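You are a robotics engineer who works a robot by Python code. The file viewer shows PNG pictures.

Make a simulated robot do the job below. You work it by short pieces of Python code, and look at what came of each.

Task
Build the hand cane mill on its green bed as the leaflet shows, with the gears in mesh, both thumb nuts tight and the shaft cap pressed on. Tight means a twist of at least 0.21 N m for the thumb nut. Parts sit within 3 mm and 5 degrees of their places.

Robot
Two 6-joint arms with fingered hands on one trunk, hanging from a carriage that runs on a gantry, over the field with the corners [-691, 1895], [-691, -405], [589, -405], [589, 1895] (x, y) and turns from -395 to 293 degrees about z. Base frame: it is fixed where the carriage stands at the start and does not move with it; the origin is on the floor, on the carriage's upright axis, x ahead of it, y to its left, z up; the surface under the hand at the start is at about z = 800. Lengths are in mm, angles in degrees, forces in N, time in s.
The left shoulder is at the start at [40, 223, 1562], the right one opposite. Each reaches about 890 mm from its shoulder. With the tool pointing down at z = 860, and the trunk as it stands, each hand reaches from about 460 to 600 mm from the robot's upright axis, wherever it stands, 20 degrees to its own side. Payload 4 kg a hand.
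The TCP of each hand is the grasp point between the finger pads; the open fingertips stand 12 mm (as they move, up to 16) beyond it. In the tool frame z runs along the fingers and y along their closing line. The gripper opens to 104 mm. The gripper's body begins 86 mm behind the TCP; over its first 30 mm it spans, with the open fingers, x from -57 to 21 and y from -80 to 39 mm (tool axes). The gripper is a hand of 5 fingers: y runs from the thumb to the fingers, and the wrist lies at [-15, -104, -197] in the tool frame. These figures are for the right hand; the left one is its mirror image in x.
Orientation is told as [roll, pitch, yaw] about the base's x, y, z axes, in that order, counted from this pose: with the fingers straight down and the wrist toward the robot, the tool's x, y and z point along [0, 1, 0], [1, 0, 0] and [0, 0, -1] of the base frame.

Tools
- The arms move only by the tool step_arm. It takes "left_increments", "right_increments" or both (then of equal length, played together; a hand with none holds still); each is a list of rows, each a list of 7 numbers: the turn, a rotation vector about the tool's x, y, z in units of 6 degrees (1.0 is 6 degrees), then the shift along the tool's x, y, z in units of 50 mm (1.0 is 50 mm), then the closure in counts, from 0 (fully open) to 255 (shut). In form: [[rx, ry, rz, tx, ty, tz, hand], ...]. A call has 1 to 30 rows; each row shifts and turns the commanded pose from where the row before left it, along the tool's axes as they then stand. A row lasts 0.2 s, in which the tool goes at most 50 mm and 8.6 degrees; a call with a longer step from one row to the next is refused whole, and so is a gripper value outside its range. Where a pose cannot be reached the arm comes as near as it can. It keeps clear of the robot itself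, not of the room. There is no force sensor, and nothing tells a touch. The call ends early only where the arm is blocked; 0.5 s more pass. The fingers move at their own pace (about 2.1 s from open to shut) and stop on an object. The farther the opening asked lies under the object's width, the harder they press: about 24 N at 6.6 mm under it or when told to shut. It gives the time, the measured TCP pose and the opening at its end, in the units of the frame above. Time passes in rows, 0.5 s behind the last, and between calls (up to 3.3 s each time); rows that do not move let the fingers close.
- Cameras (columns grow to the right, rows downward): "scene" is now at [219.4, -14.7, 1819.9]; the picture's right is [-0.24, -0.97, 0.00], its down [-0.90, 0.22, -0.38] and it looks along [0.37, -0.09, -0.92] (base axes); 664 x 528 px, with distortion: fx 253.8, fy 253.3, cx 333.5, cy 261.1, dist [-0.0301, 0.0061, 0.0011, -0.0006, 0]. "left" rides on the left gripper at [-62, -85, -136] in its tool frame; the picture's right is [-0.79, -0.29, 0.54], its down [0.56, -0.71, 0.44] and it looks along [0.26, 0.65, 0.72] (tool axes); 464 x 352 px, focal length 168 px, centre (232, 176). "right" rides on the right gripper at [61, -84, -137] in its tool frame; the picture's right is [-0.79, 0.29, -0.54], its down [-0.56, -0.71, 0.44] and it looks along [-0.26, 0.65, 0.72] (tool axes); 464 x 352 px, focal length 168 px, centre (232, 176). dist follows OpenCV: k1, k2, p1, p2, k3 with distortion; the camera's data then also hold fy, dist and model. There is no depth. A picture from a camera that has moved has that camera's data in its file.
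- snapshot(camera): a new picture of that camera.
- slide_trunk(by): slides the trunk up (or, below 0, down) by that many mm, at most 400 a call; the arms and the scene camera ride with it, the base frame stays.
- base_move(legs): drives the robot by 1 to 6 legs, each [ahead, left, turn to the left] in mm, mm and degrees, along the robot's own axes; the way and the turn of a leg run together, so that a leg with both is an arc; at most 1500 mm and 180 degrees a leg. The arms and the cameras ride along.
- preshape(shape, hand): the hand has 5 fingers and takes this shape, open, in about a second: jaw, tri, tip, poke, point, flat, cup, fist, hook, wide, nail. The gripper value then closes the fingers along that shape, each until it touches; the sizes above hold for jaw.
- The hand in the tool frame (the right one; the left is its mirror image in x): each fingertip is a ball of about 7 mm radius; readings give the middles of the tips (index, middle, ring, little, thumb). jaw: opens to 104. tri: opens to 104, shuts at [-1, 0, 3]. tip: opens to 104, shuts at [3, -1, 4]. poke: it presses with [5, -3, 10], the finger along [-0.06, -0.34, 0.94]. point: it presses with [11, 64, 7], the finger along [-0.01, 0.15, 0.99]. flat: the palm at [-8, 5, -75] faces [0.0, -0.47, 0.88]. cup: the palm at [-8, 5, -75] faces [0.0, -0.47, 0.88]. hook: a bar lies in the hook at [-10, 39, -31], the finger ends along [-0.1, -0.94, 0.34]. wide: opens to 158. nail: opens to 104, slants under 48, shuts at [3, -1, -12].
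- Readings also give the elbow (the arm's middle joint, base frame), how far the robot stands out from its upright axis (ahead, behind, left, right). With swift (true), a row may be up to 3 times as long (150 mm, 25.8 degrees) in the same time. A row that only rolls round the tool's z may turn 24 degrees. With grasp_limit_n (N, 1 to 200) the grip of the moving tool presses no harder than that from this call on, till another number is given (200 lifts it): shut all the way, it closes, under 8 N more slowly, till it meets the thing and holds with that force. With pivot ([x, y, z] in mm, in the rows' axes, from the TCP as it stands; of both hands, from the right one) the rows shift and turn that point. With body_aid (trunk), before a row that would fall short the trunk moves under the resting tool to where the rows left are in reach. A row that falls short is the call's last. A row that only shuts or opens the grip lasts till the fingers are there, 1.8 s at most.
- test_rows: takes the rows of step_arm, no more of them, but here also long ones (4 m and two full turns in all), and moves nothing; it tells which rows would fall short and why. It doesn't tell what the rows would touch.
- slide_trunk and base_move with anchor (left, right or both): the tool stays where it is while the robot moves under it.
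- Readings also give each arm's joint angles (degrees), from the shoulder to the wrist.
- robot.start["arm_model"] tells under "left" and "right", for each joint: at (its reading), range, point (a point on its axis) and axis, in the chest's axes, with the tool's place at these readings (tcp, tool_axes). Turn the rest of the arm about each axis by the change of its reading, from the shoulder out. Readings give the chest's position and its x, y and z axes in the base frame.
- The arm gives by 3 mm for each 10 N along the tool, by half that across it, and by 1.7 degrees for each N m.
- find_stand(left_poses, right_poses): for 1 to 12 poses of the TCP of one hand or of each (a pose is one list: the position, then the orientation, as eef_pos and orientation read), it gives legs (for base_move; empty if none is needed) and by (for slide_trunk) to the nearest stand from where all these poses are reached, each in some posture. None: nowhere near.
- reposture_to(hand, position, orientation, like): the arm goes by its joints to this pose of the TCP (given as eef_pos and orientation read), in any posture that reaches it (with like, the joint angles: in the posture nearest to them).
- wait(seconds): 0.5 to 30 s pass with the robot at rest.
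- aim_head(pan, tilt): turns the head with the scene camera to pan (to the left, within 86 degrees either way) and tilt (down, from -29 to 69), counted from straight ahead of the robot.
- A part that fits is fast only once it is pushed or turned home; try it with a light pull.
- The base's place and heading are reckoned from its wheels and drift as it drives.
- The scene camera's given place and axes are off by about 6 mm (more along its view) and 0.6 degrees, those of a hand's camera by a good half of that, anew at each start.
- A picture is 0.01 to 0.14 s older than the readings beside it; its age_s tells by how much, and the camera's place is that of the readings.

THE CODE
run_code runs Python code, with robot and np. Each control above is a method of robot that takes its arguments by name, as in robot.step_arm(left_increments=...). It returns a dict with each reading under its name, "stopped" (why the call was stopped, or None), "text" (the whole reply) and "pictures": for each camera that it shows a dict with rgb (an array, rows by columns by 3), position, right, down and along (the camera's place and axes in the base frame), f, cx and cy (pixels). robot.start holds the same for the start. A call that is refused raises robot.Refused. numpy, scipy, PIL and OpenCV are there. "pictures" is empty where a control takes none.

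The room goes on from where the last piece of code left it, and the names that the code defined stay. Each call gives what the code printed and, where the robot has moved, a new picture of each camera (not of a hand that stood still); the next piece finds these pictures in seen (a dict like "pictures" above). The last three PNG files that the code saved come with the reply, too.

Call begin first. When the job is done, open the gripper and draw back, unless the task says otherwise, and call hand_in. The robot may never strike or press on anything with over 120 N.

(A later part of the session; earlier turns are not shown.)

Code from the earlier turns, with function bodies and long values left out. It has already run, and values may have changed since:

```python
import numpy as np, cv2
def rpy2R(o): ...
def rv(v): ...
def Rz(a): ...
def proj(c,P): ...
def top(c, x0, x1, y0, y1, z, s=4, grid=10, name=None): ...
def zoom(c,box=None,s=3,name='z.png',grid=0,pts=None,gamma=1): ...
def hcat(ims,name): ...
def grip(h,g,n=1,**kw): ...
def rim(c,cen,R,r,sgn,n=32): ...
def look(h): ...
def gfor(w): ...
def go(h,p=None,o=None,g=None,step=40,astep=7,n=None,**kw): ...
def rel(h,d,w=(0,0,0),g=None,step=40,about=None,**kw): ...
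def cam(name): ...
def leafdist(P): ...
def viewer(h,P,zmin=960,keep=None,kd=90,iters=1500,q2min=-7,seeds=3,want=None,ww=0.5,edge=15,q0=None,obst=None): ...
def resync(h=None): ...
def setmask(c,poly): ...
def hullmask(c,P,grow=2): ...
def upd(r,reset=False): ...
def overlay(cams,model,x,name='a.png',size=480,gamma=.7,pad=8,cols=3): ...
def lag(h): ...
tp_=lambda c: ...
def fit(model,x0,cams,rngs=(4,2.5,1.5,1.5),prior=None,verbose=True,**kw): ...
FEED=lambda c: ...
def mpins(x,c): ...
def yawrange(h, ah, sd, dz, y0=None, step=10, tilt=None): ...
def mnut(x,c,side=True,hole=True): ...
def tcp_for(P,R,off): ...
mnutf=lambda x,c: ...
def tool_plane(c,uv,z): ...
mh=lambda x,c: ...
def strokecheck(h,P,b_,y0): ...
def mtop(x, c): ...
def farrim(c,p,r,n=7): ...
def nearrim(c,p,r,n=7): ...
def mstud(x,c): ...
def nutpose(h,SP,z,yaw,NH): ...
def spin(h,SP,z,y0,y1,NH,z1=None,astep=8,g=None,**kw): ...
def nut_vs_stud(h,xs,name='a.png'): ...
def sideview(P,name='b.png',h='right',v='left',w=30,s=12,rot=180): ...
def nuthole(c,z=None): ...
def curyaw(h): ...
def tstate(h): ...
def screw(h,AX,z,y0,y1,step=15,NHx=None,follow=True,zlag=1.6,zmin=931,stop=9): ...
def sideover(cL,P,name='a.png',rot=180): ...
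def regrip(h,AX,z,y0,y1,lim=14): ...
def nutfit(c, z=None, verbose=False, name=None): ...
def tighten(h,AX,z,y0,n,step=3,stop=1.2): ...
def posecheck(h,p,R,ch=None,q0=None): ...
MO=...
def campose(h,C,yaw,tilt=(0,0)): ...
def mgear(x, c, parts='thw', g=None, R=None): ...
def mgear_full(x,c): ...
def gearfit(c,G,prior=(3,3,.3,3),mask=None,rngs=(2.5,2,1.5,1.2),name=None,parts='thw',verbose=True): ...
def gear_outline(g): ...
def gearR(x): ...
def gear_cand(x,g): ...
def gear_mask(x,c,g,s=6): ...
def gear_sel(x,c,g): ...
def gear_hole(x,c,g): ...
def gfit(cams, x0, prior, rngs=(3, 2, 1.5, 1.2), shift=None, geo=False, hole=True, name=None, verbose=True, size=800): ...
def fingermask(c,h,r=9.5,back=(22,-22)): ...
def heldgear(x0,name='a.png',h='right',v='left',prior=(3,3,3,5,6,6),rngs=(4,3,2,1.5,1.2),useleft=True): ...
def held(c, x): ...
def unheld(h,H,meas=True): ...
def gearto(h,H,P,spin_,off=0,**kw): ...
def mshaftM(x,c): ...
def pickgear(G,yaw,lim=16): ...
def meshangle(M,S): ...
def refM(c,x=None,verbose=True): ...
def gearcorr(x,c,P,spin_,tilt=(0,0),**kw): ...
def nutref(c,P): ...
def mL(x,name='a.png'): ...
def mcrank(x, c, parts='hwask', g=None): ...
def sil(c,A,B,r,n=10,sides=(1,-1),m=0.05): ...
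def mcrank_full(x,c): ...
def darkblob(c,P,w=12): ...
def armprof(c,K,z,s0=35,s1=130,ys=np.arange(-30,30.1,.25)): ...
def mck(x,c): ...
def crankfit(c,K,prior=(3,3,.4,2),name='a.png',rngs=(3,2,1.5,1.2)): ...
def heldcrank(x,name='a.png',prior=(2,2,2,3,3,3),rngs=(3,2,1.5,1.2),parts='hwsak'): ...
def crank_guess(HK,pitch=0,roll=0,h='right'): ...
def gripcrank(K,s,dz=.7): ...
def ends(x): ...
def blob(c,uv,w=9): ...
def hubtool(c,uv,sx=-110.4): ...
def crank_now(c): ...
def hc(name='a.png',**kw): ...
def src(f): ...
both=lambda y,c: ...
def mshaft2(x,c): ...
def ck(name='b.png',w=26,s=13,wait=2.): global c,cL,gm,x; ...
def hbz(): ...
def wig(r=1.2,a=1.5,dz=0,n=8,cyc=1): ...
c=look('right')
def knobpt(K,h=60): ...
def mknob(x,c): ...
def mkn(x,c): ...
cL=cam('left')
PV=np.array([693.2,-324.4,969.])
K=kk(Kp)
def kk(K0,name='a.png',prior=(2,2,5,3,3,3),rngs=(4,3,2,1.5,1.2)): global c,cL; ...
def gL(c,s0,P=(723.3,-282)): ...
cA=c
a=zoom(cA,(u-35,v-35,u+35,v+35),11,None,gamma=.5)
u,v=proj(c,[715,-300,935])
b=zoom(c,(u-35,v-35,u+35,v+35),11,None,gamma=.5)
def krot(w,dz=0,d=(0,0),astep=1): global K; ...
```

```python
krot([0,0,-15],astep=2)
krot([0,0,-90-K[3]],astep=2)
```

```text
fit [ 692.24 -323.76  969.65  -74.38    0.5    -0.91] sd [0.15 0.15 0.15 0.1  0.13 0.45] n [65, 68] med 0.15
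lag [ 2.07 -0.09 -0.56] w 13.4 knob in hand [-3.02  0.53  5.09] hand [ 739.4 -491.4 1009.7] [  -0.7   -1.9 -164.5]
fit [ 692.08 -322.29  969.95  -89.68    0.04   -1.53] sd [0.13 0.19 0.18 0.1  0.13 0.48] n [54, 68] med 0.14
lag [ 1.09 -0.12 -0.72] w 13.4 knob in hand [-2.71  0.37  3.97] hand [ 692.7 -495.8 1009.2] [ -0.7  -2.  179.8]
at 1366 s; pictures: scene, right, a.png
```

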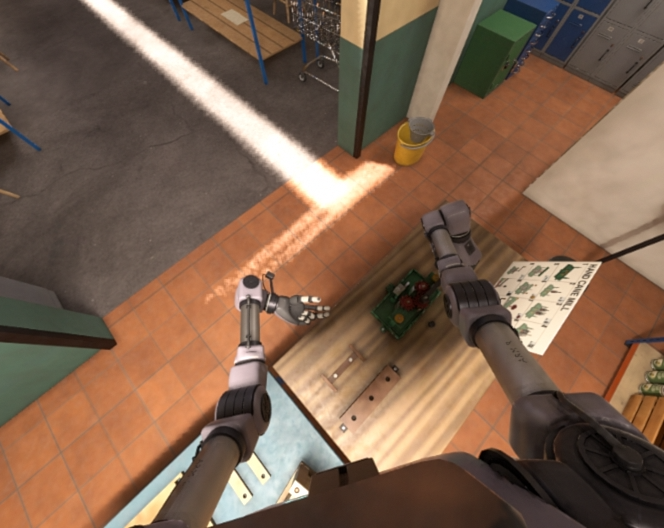

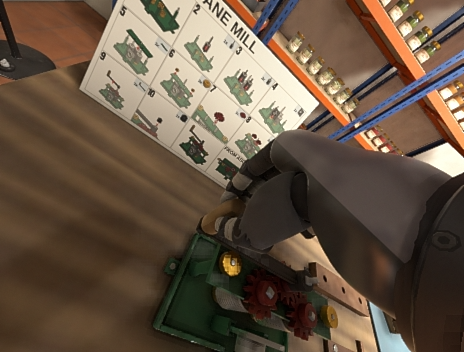

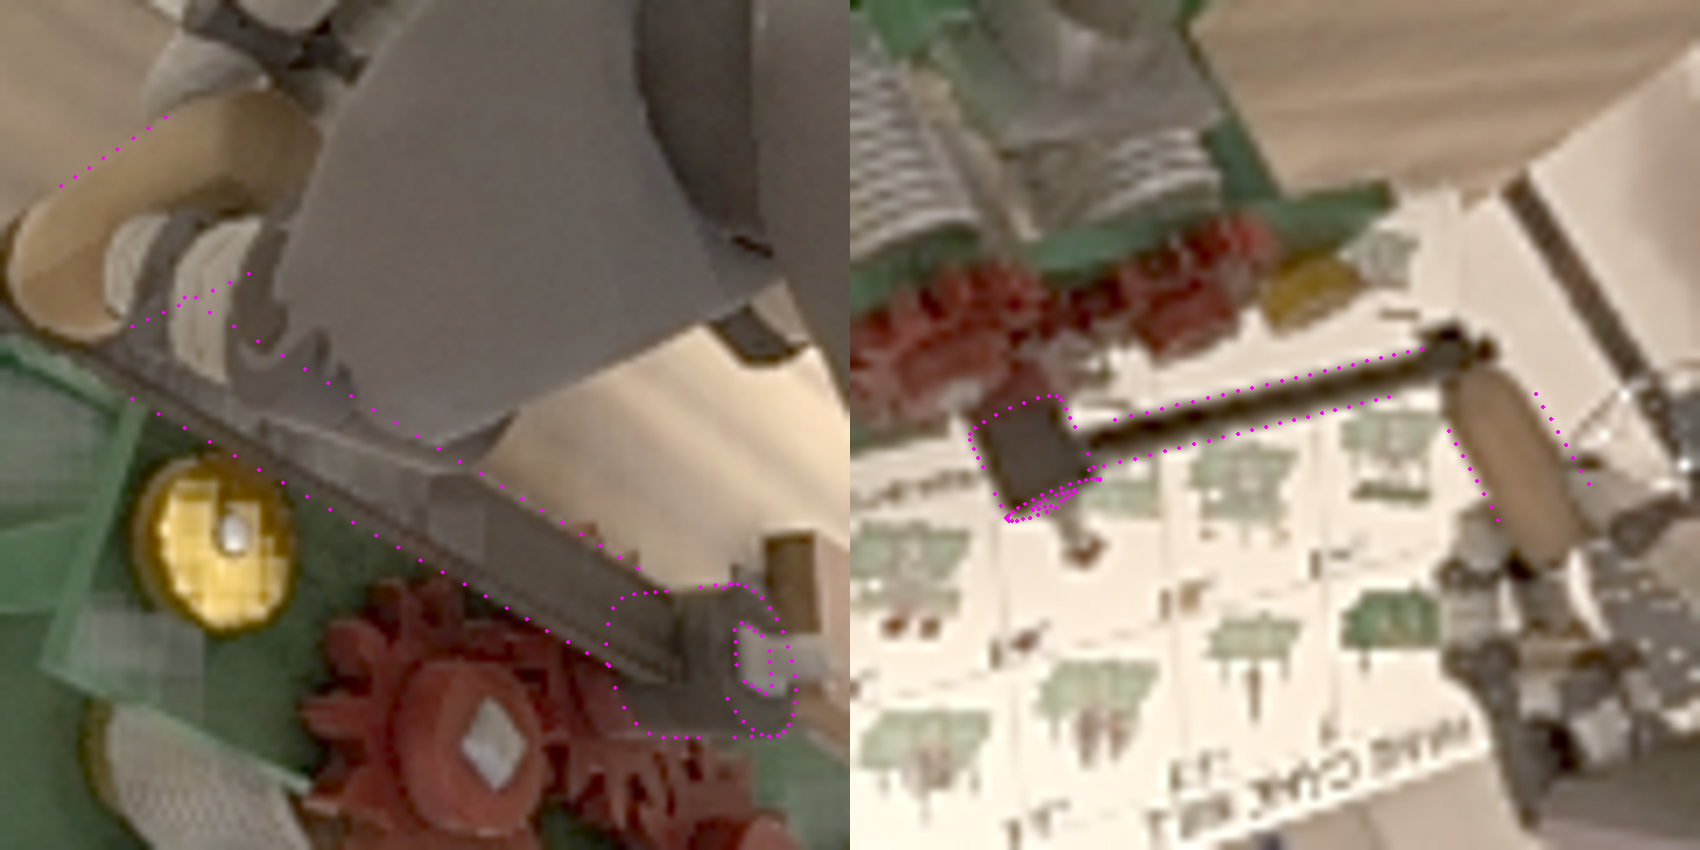

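```python
krot([0,0,0],dz=-3)
grip('right',gfor(28),grasp_limit_n=200); grip('right',gfor(55))
rel('right',[0,0,50],step=12)
c=setmask(look('right'),MO); cL=cam('left')
K=fit(lambda x,c:mcrank(x,c,'hsak' if c.get('h')=='right' else 'sak'),K,[c,cL],rngs=(4,3,2,1.5,1.2),prior=(2,2,5,3,3,3),thr=2)
overlay([c,cL],mcrank,K,'a.png',size=850,gamma=.55)
```

```text
fit [ 691.72 -322.75  969.77  -89.88    0.42   -2.75] sd [0.14 0.19 0.18 0.1  0.13 0.52] n [66, 67] med 0.17
lag [ 0.71 -1.38  1.41] w 13.5 knob in hand [-4.15  1.54  4.54] hand [ 692.3 -497.4 1009. ] [ -0.7  -2.  179.8]
fit [ 692.71 -323.34  970.14  -91.45    4.07   -1.23] sd [0.13 0.16 0.18 0.12 0.13 0.47] n [47, 68] med 0.14
at 1372 s; pictures: scene, right, a.png
```

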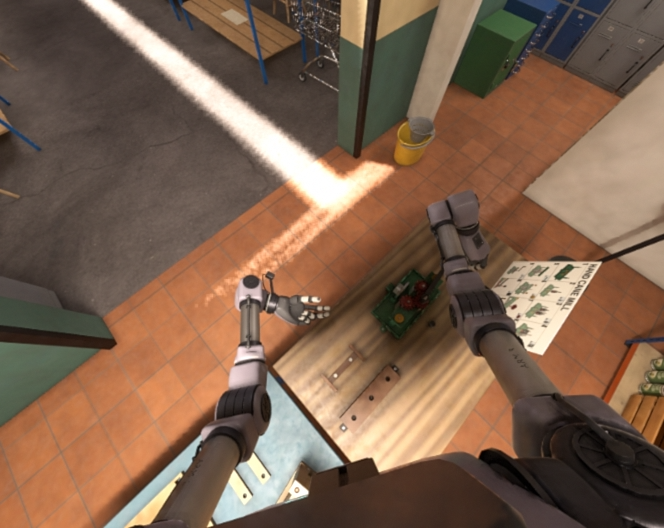

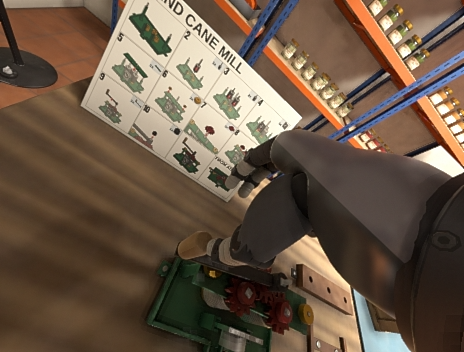

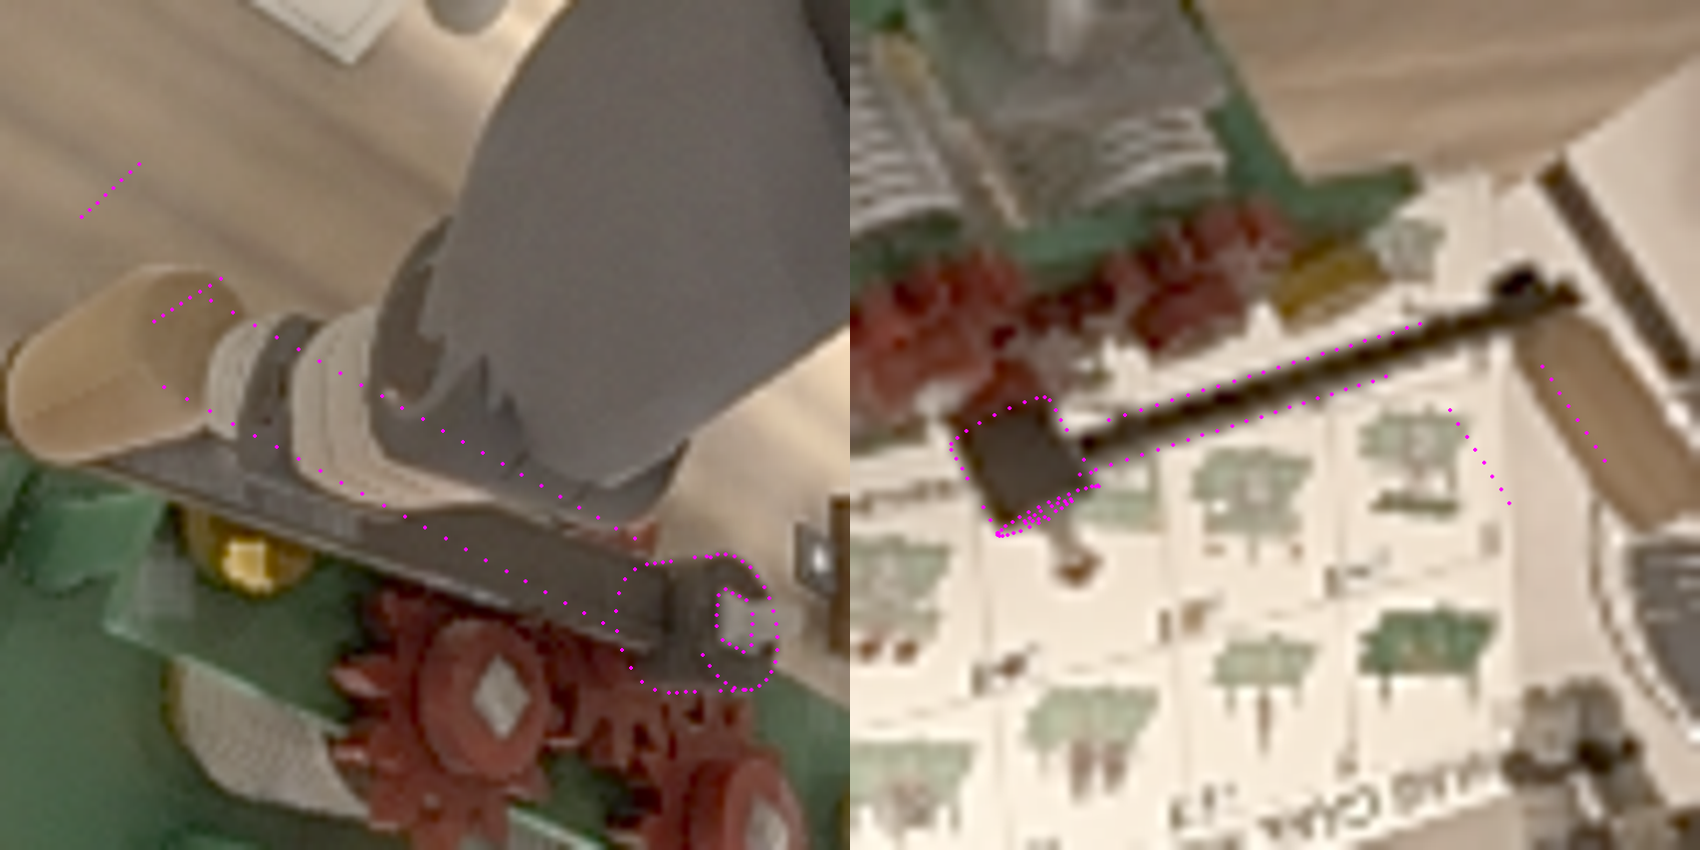

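```python
def kfree(K0,name='a.png',rngs=(5,3,2,1.5,1.2)):
    global c,cL
    c=setmask(look('right'),MO); cL=cam('left')
    K1=fit(lambda x,c:mcrank(x,c,'hsak' if c.get('h')=='right' else 'sak'),K0,[c,cL],rngs=rngs,prior=(2,2,3,4,3,3),thr=2)
    u=gearR(K1); print('droop',round(-np.degrees(np.arcsin(u[2,0])),2),'roll',round(np.degrees(np.arcsin(u[2,1])),2))
    if name: overlay([c,cL],mcrank,K1,name,size=850,gamma=.55)
    return K1
K=kfree(np.r_[K[:3],-82,3,0]); upd(robot.wait(seconds=4)); K=kfree(K)
```

```text
fit [ 692.84 -323.21  970.16  -82.98    2.13   -0.8 ] sd [0.13 0.14 0.16 0.06 0.11 0.33] n [75, 72] med 0.1
droop 2.01 roll 1.06
fit [ 692.65 -323.16  970.23  -82.92    2.19   -0.98] sd [0.12 0.14 0.16 0.06 0.11 0.32] n [78, 75] med 0.12
droop 2.05 roll 1.24
at 1377 s; pictures: scene, a.png
```

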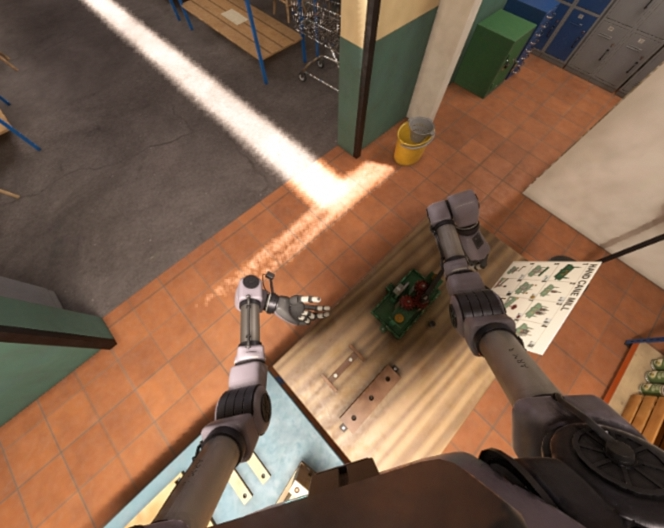

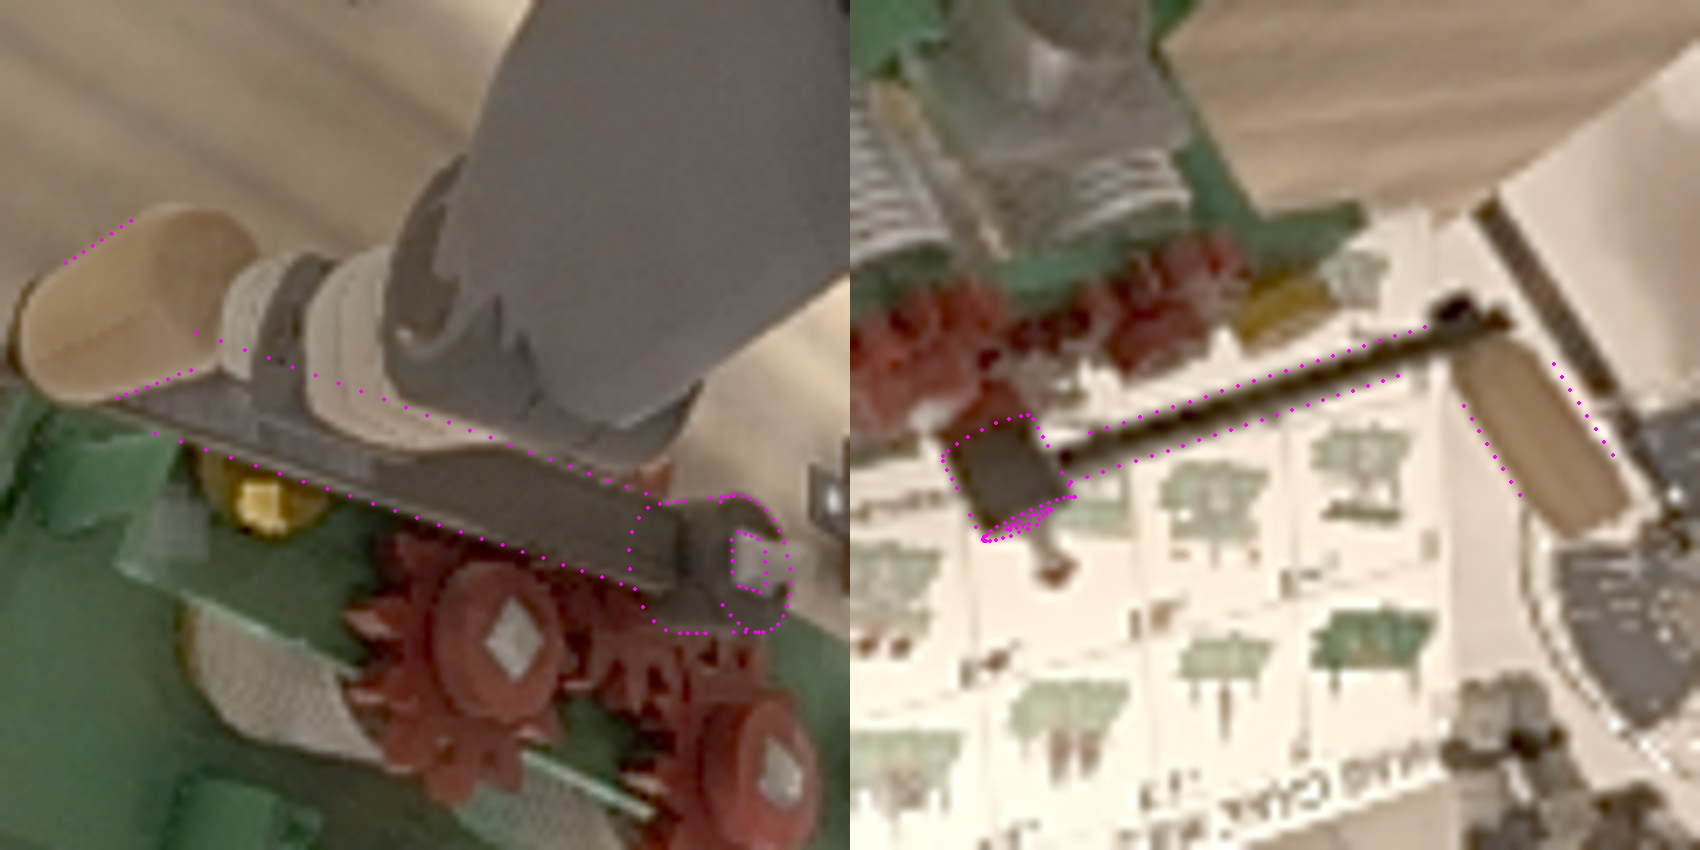

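```python
print(knobpt(K,30))
resync(); grip('right',gfor(72))
go('right',[702,-495,1050],rpy2R([0,0,180]),step=10,astep=2)
go('right',[702,-495,1003],step=10)
T=tp_(look('right')); print('thumb',T[4])
rel('right',[-8,0,0],step=2); rel('right',[-10,0,0],step=1)
K=kfree(np.r_[K[:3],-85,2,0]); print('thumb',tp_(c)[4],'knob',knobpt(K,36))
```

```text
[ 713.22 -493.39  994.12]
thumb [ 746.44 -495.44  999.73]
fit [ 692.69 -323.54  969.88  -84.39    2.27   -1.99] sd [0.12 0.14 0.14 0.07 0.11 0.34] n [62, 77] med 0.13
droop 2.06 roll 2.21
thumb [ 728.79 -494.34  999.03] knob [ 708.21 -494.53  999.69]
at 1385 s; pictures: scene, right, a.png
```

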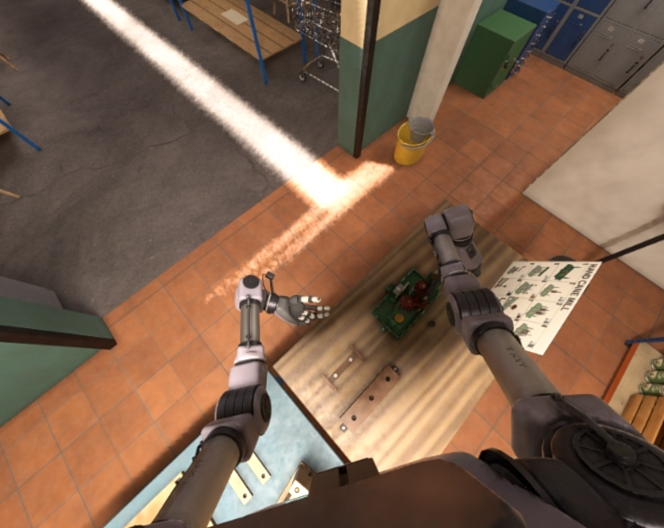

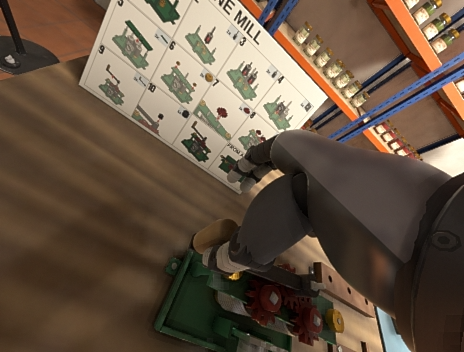

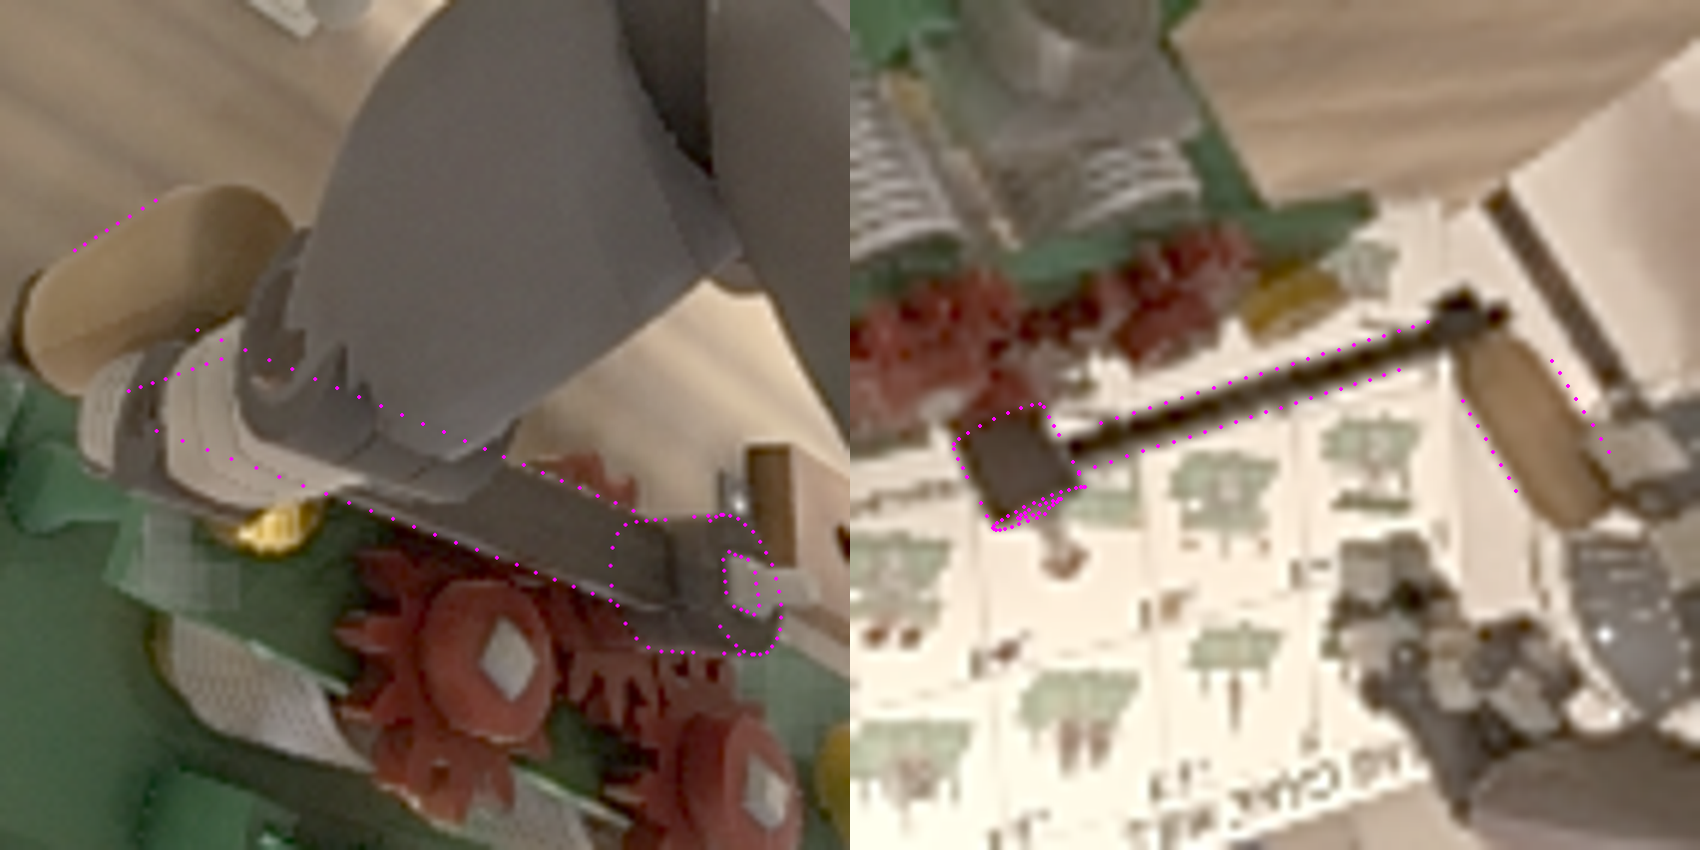

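```python
rel('right',[-16,0,0],step=1)
K=kfree(np.r_[K[:3],-90,2,-1],None)
rel('right',[10,0,0],step=1); rel('right',[8,0,0],step=3)
upd(robot.wait(seconds=2))
K=kfree(K)
```

```text
fit [ 693.06 -322.89  970.36  -88.82    1.2    -1.93] sd [0.1  0.14 0.14 0.06 0.11 0.31] n [71, 77] med 0.14
droop 1.16 roll 1.95
fit [ 692.65 -323.95  969.95  -84.71    2.48   -1.05] sd [0.13 0.14 0.15 0.07 0.11 0.35] n [62, 76] med 0.15
droop 2.37 roll 1.27
at 1395 s; pictures: scene, right, a.png
```

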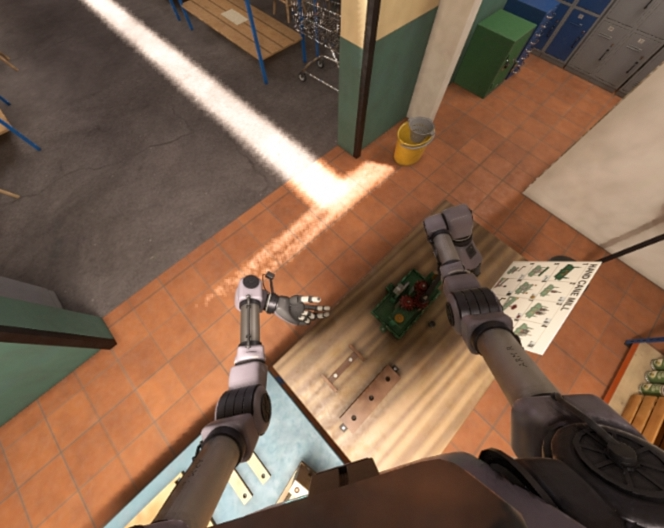

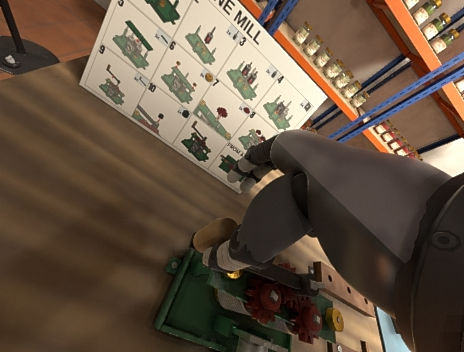

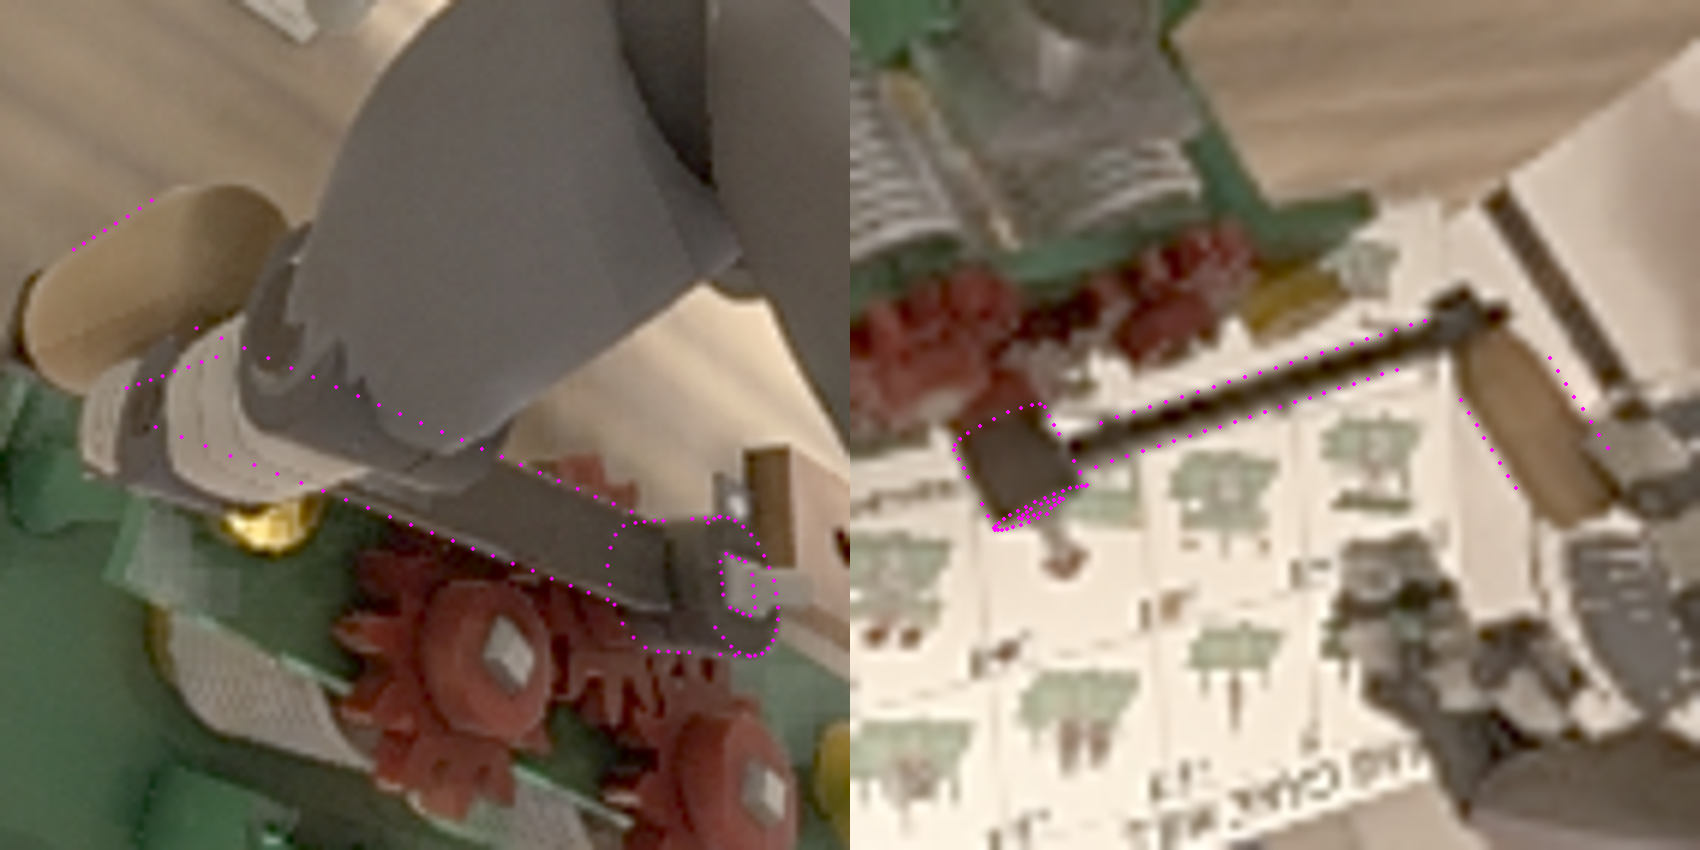

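```python
rel('right',[-18,0,0],step=2); rel('right',[-20,0,0],step=1.3)
K=kfree(np.r_[K[:3],-95.5,1,-1.5],None)
rel('right',[24,0,0],step=1.3); rel('right',[14,0,0],step=3)
upd(robot.wait(seconds=2))
K=kfree(np.r_[K[:3],-90,2,-.5])
```

```text
fit [ 692.02 -323.41  970.26  -95.95    0.98   -1.07] sd [0.09 0.15 0.13 0.06 0.13 0.33] n [78, 77] med 0.18
droop 1.09 roll 0.96
fit [ 692.81 -323.31  970.78  -90.84    2.43   -0.52] sd [0.12 0.16 0.15 0.11 0.12 0.42] n [53, 79] med 0.16
droop 2.44 roll 0.48
at 1409 s; pictures: scene, a.png
```

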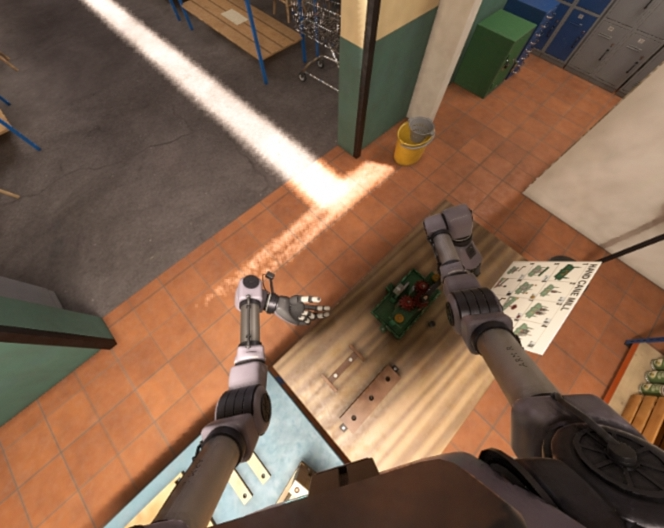

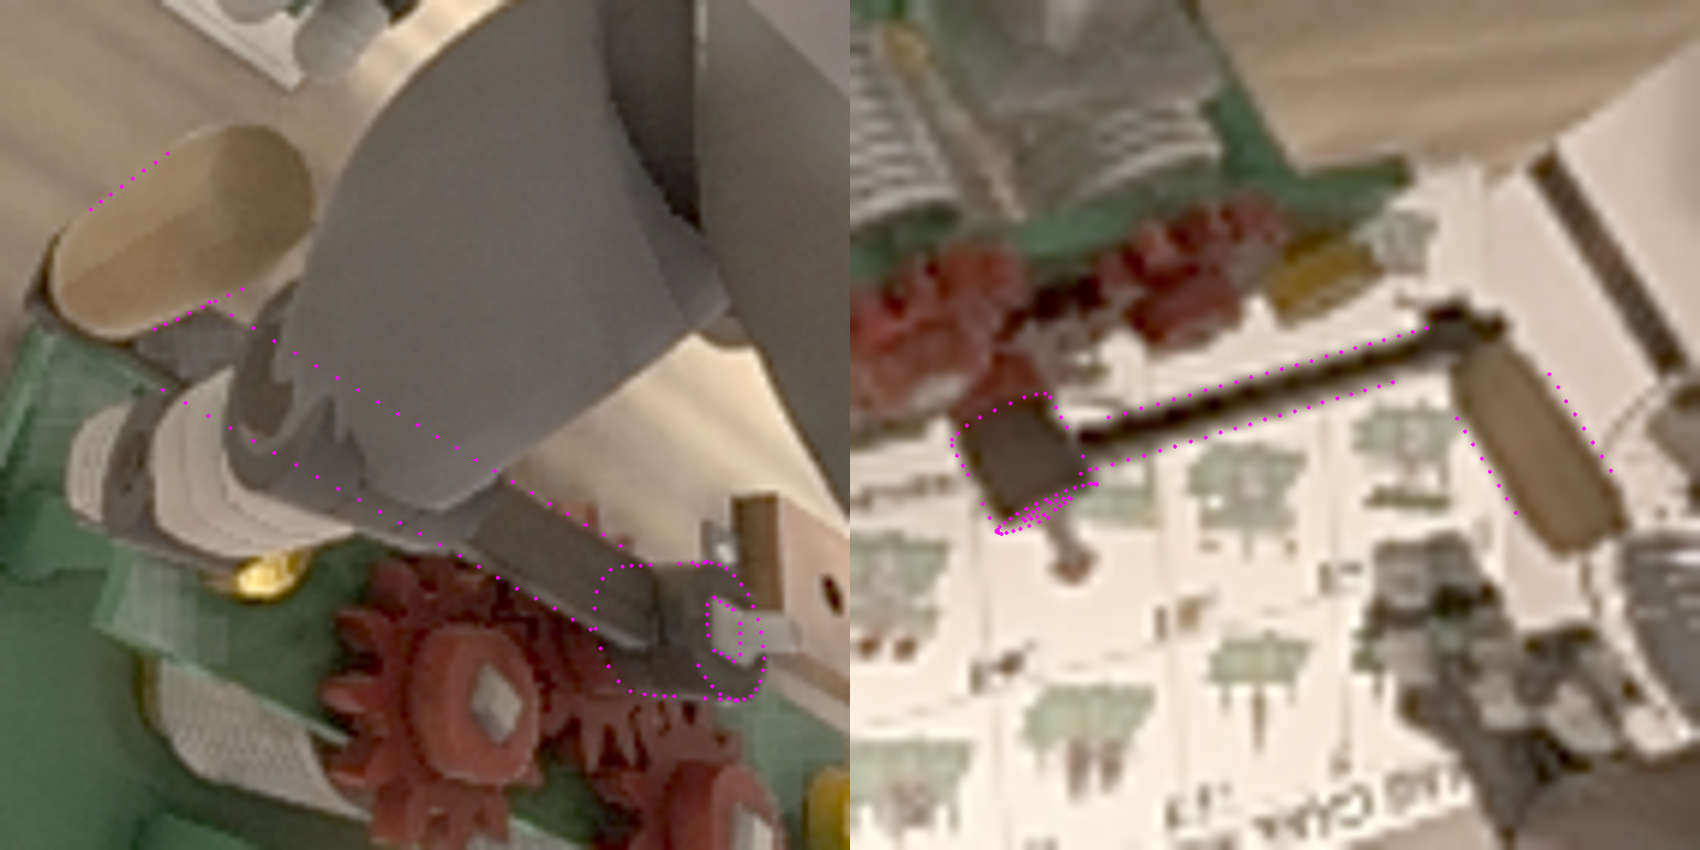

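```python
rel('right',[0,0,75],step=15)
K=kfree(K,None)
import os
print([f for f in sorted(os.listdir('.')) if f.endswith('.png')][:80])
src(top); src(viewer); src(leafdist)
```

```text
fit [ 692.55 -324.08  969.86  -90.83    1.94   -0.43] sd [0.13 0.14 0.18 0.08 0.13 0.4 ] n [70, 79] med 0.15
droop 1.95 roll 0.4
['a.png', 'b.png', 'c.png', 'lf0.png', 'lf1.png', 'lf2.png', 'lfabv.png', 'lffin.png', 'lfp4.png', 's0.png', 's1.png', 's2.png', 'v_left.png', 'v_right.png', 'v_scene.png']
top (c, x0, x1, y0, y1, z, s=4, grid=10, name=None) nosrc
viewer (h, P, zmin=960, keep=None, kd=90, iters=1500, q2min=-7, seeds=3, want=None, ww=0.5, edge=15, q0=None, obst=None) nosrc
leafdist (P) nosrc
at 1411 s; pictures: scene, right
```

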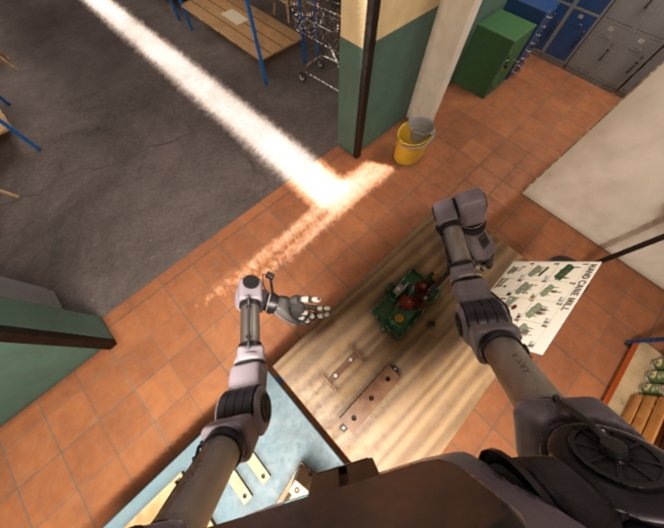

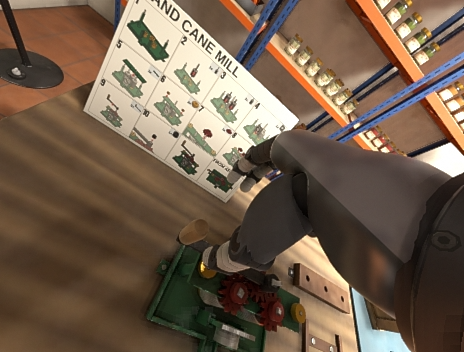

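View /workdir/runs/start0/lfabv.png

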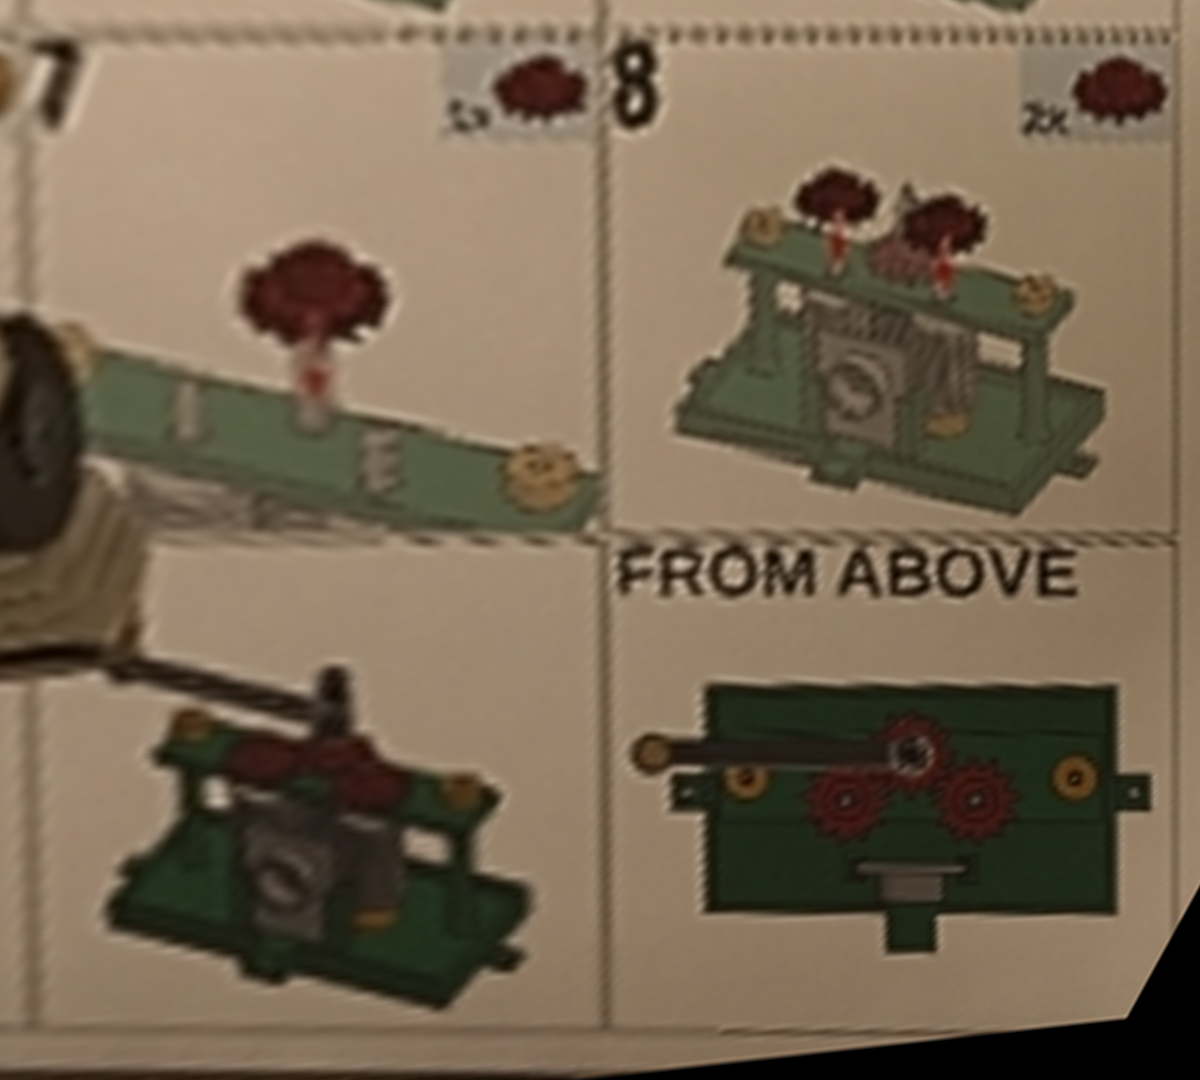

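View /workdir/runs/start0/lffin.png

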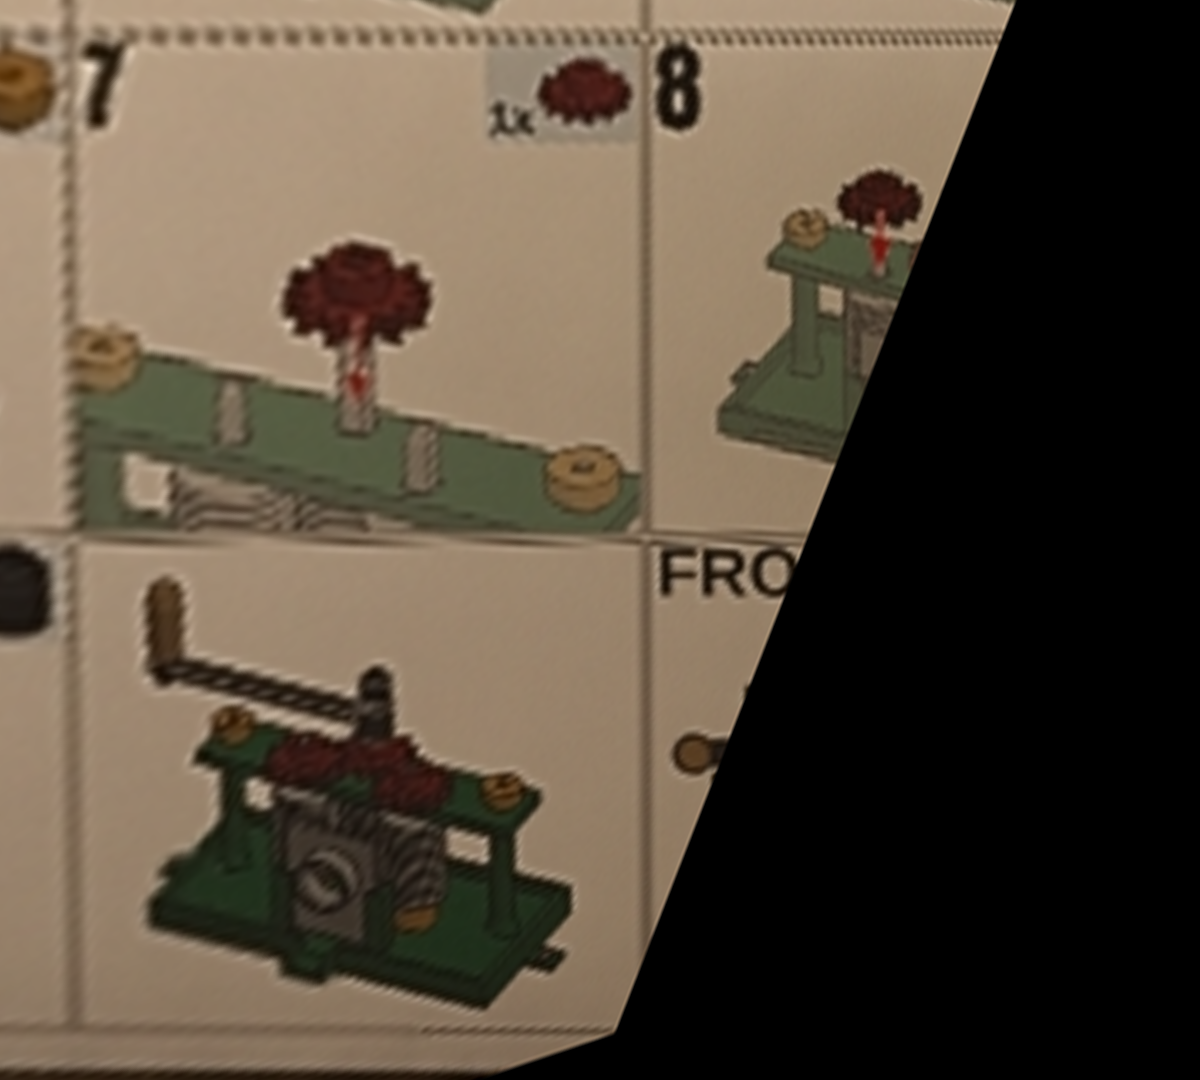

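View /workdir/runs/start0/lf2.png

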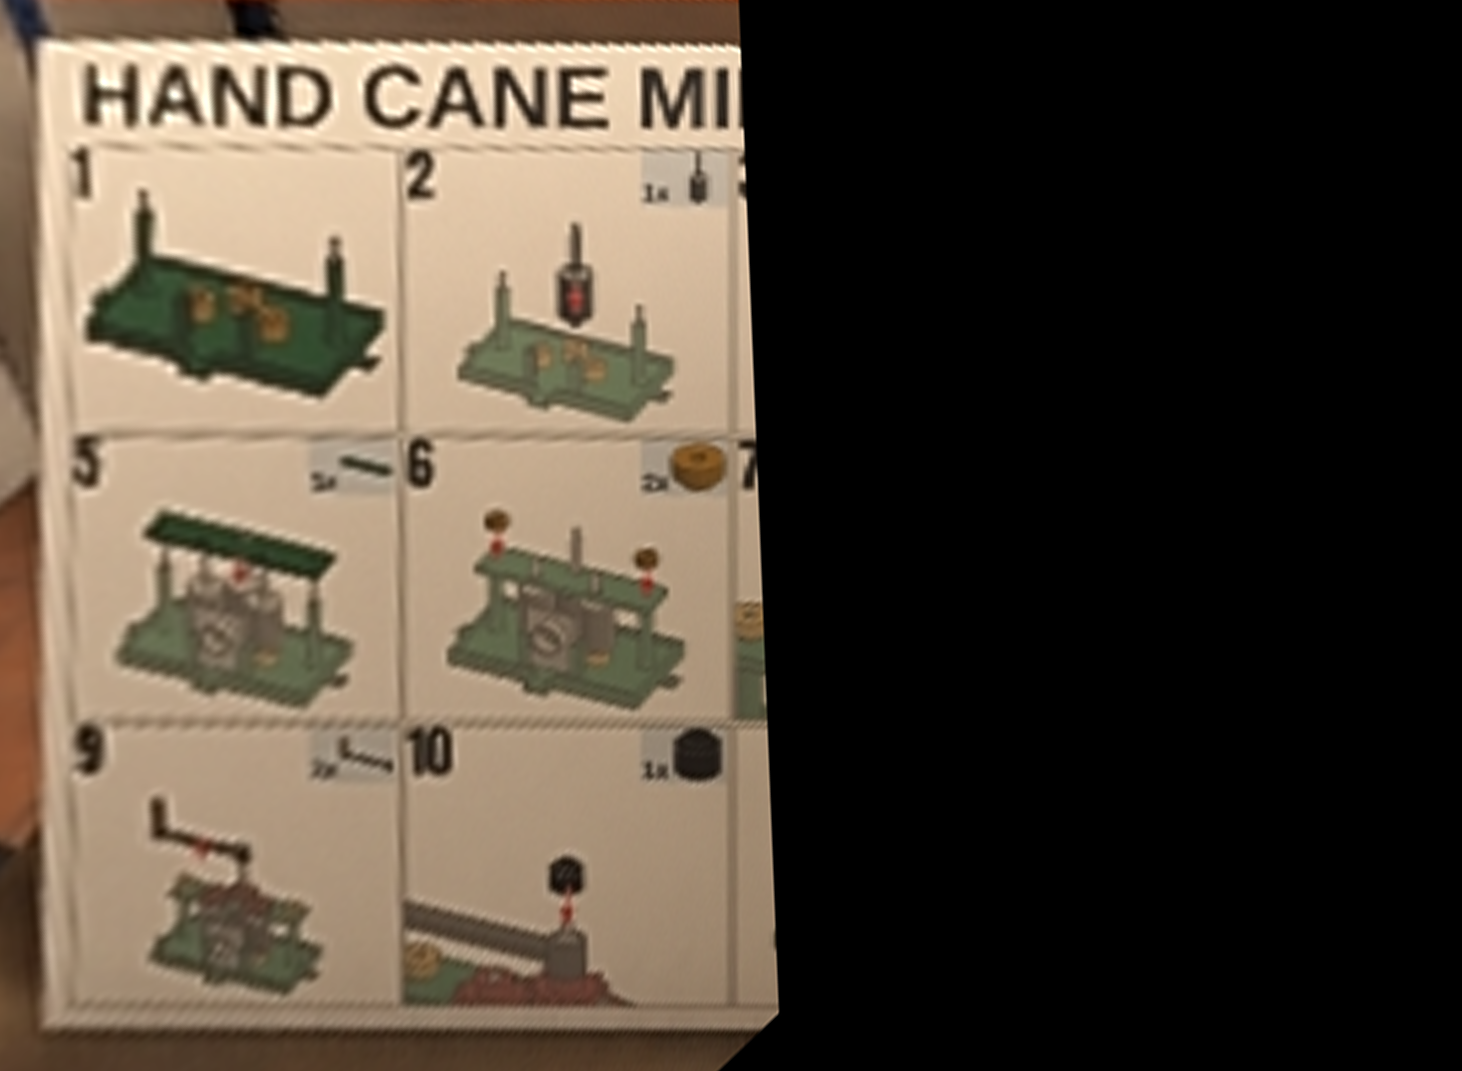

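```python
q=None
for yaw in(-90,-70,-50):
    for P in([693,-324,1060],[693,-324,990],[593,-332,1000],[593,-332,880],[593,-332,812]):
        q=posecheck('right',P,rpy2R([0,0,yaw]),q0=q)
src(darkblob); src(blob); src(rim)
```

```text
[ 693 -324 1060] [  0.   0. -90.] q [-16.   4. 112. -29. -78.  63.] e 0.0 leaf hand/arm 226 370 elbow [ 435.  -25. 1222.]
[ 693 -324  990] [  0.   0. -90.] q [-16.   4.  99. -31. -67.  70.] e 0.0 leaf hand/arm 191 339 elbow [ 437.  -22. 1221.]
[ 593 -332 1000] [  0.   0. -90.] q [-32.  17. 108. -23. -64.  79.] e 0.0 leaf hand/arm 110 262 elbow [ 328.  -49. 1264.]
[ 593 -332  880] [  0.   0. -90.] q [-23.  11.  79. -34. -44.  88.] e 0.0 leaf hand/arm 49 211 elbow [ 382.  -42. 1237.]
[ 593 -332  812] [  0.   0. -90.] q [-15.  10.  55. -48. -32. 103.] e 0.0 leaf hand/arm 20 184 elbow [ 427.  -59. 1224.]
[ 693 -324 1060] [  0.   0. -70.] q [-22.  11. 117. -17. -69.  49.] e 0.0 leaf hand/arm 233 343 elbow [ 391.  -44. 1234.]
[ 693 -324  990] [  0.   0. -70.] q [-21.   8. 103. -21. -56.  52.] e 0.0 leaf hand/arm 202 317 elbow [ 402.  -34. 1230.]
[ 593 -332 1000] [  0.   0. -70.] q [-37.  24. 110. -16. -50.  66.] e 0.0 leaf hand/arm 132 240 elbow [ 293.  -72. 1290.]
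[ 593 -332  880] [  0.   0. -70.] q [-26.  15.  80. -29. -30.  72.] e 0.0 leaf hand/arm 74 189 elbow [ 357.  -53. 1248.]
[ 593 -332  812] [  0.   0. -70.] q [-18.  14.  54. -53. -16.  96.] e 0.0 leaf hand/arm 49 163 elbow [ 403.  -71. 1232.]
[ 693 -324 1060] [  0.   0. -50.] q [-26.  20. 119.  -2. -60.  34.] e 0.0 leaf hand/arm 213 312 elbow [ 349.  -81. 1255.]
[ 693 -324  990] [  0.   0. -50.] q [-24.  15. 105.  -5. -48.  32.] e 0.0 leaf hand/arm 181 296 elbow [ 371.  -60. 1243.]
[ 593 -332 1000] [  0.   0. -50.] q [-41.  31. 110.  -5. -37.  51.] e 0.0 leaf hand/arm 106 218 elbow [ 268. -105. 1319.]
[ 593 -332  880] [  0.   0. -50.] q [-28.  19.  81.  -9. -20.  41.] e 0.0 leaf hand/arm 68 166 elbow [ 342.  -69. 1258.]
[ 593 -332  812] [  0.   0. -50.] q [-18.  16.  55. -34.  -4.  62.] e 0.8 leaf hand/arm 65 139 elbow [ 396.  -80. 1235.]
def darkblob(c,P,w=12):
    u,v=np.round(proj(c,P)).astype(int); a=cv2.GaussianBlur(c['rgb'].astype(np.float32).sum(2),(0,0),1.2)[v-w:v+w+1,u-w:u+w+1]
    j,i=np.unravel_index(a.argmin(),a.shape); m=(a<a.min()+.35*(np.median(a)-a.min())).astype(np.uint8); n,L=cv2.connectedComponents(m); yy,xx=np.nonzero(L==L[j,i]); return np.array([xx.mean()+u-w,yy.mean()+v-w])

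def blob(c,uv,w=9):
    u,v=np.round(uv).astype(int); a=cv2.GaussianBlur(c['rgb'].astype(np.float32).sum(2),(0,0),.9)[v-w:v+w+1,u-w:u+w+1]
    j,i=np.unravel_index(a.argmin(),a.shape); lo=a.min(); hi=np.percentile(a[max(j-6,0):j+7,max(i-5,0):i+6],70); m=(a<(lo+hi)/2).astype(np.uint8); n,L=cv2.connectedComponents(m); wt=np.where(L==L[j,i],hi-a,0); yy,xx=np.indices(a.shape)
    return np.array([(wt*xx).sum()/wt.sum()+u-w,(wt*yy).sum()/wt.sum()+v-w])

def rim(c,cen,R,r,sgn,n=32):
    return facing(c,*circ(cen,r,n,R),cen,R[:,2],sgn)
at 1411 s; pictures: none, as the robot has not moved
```

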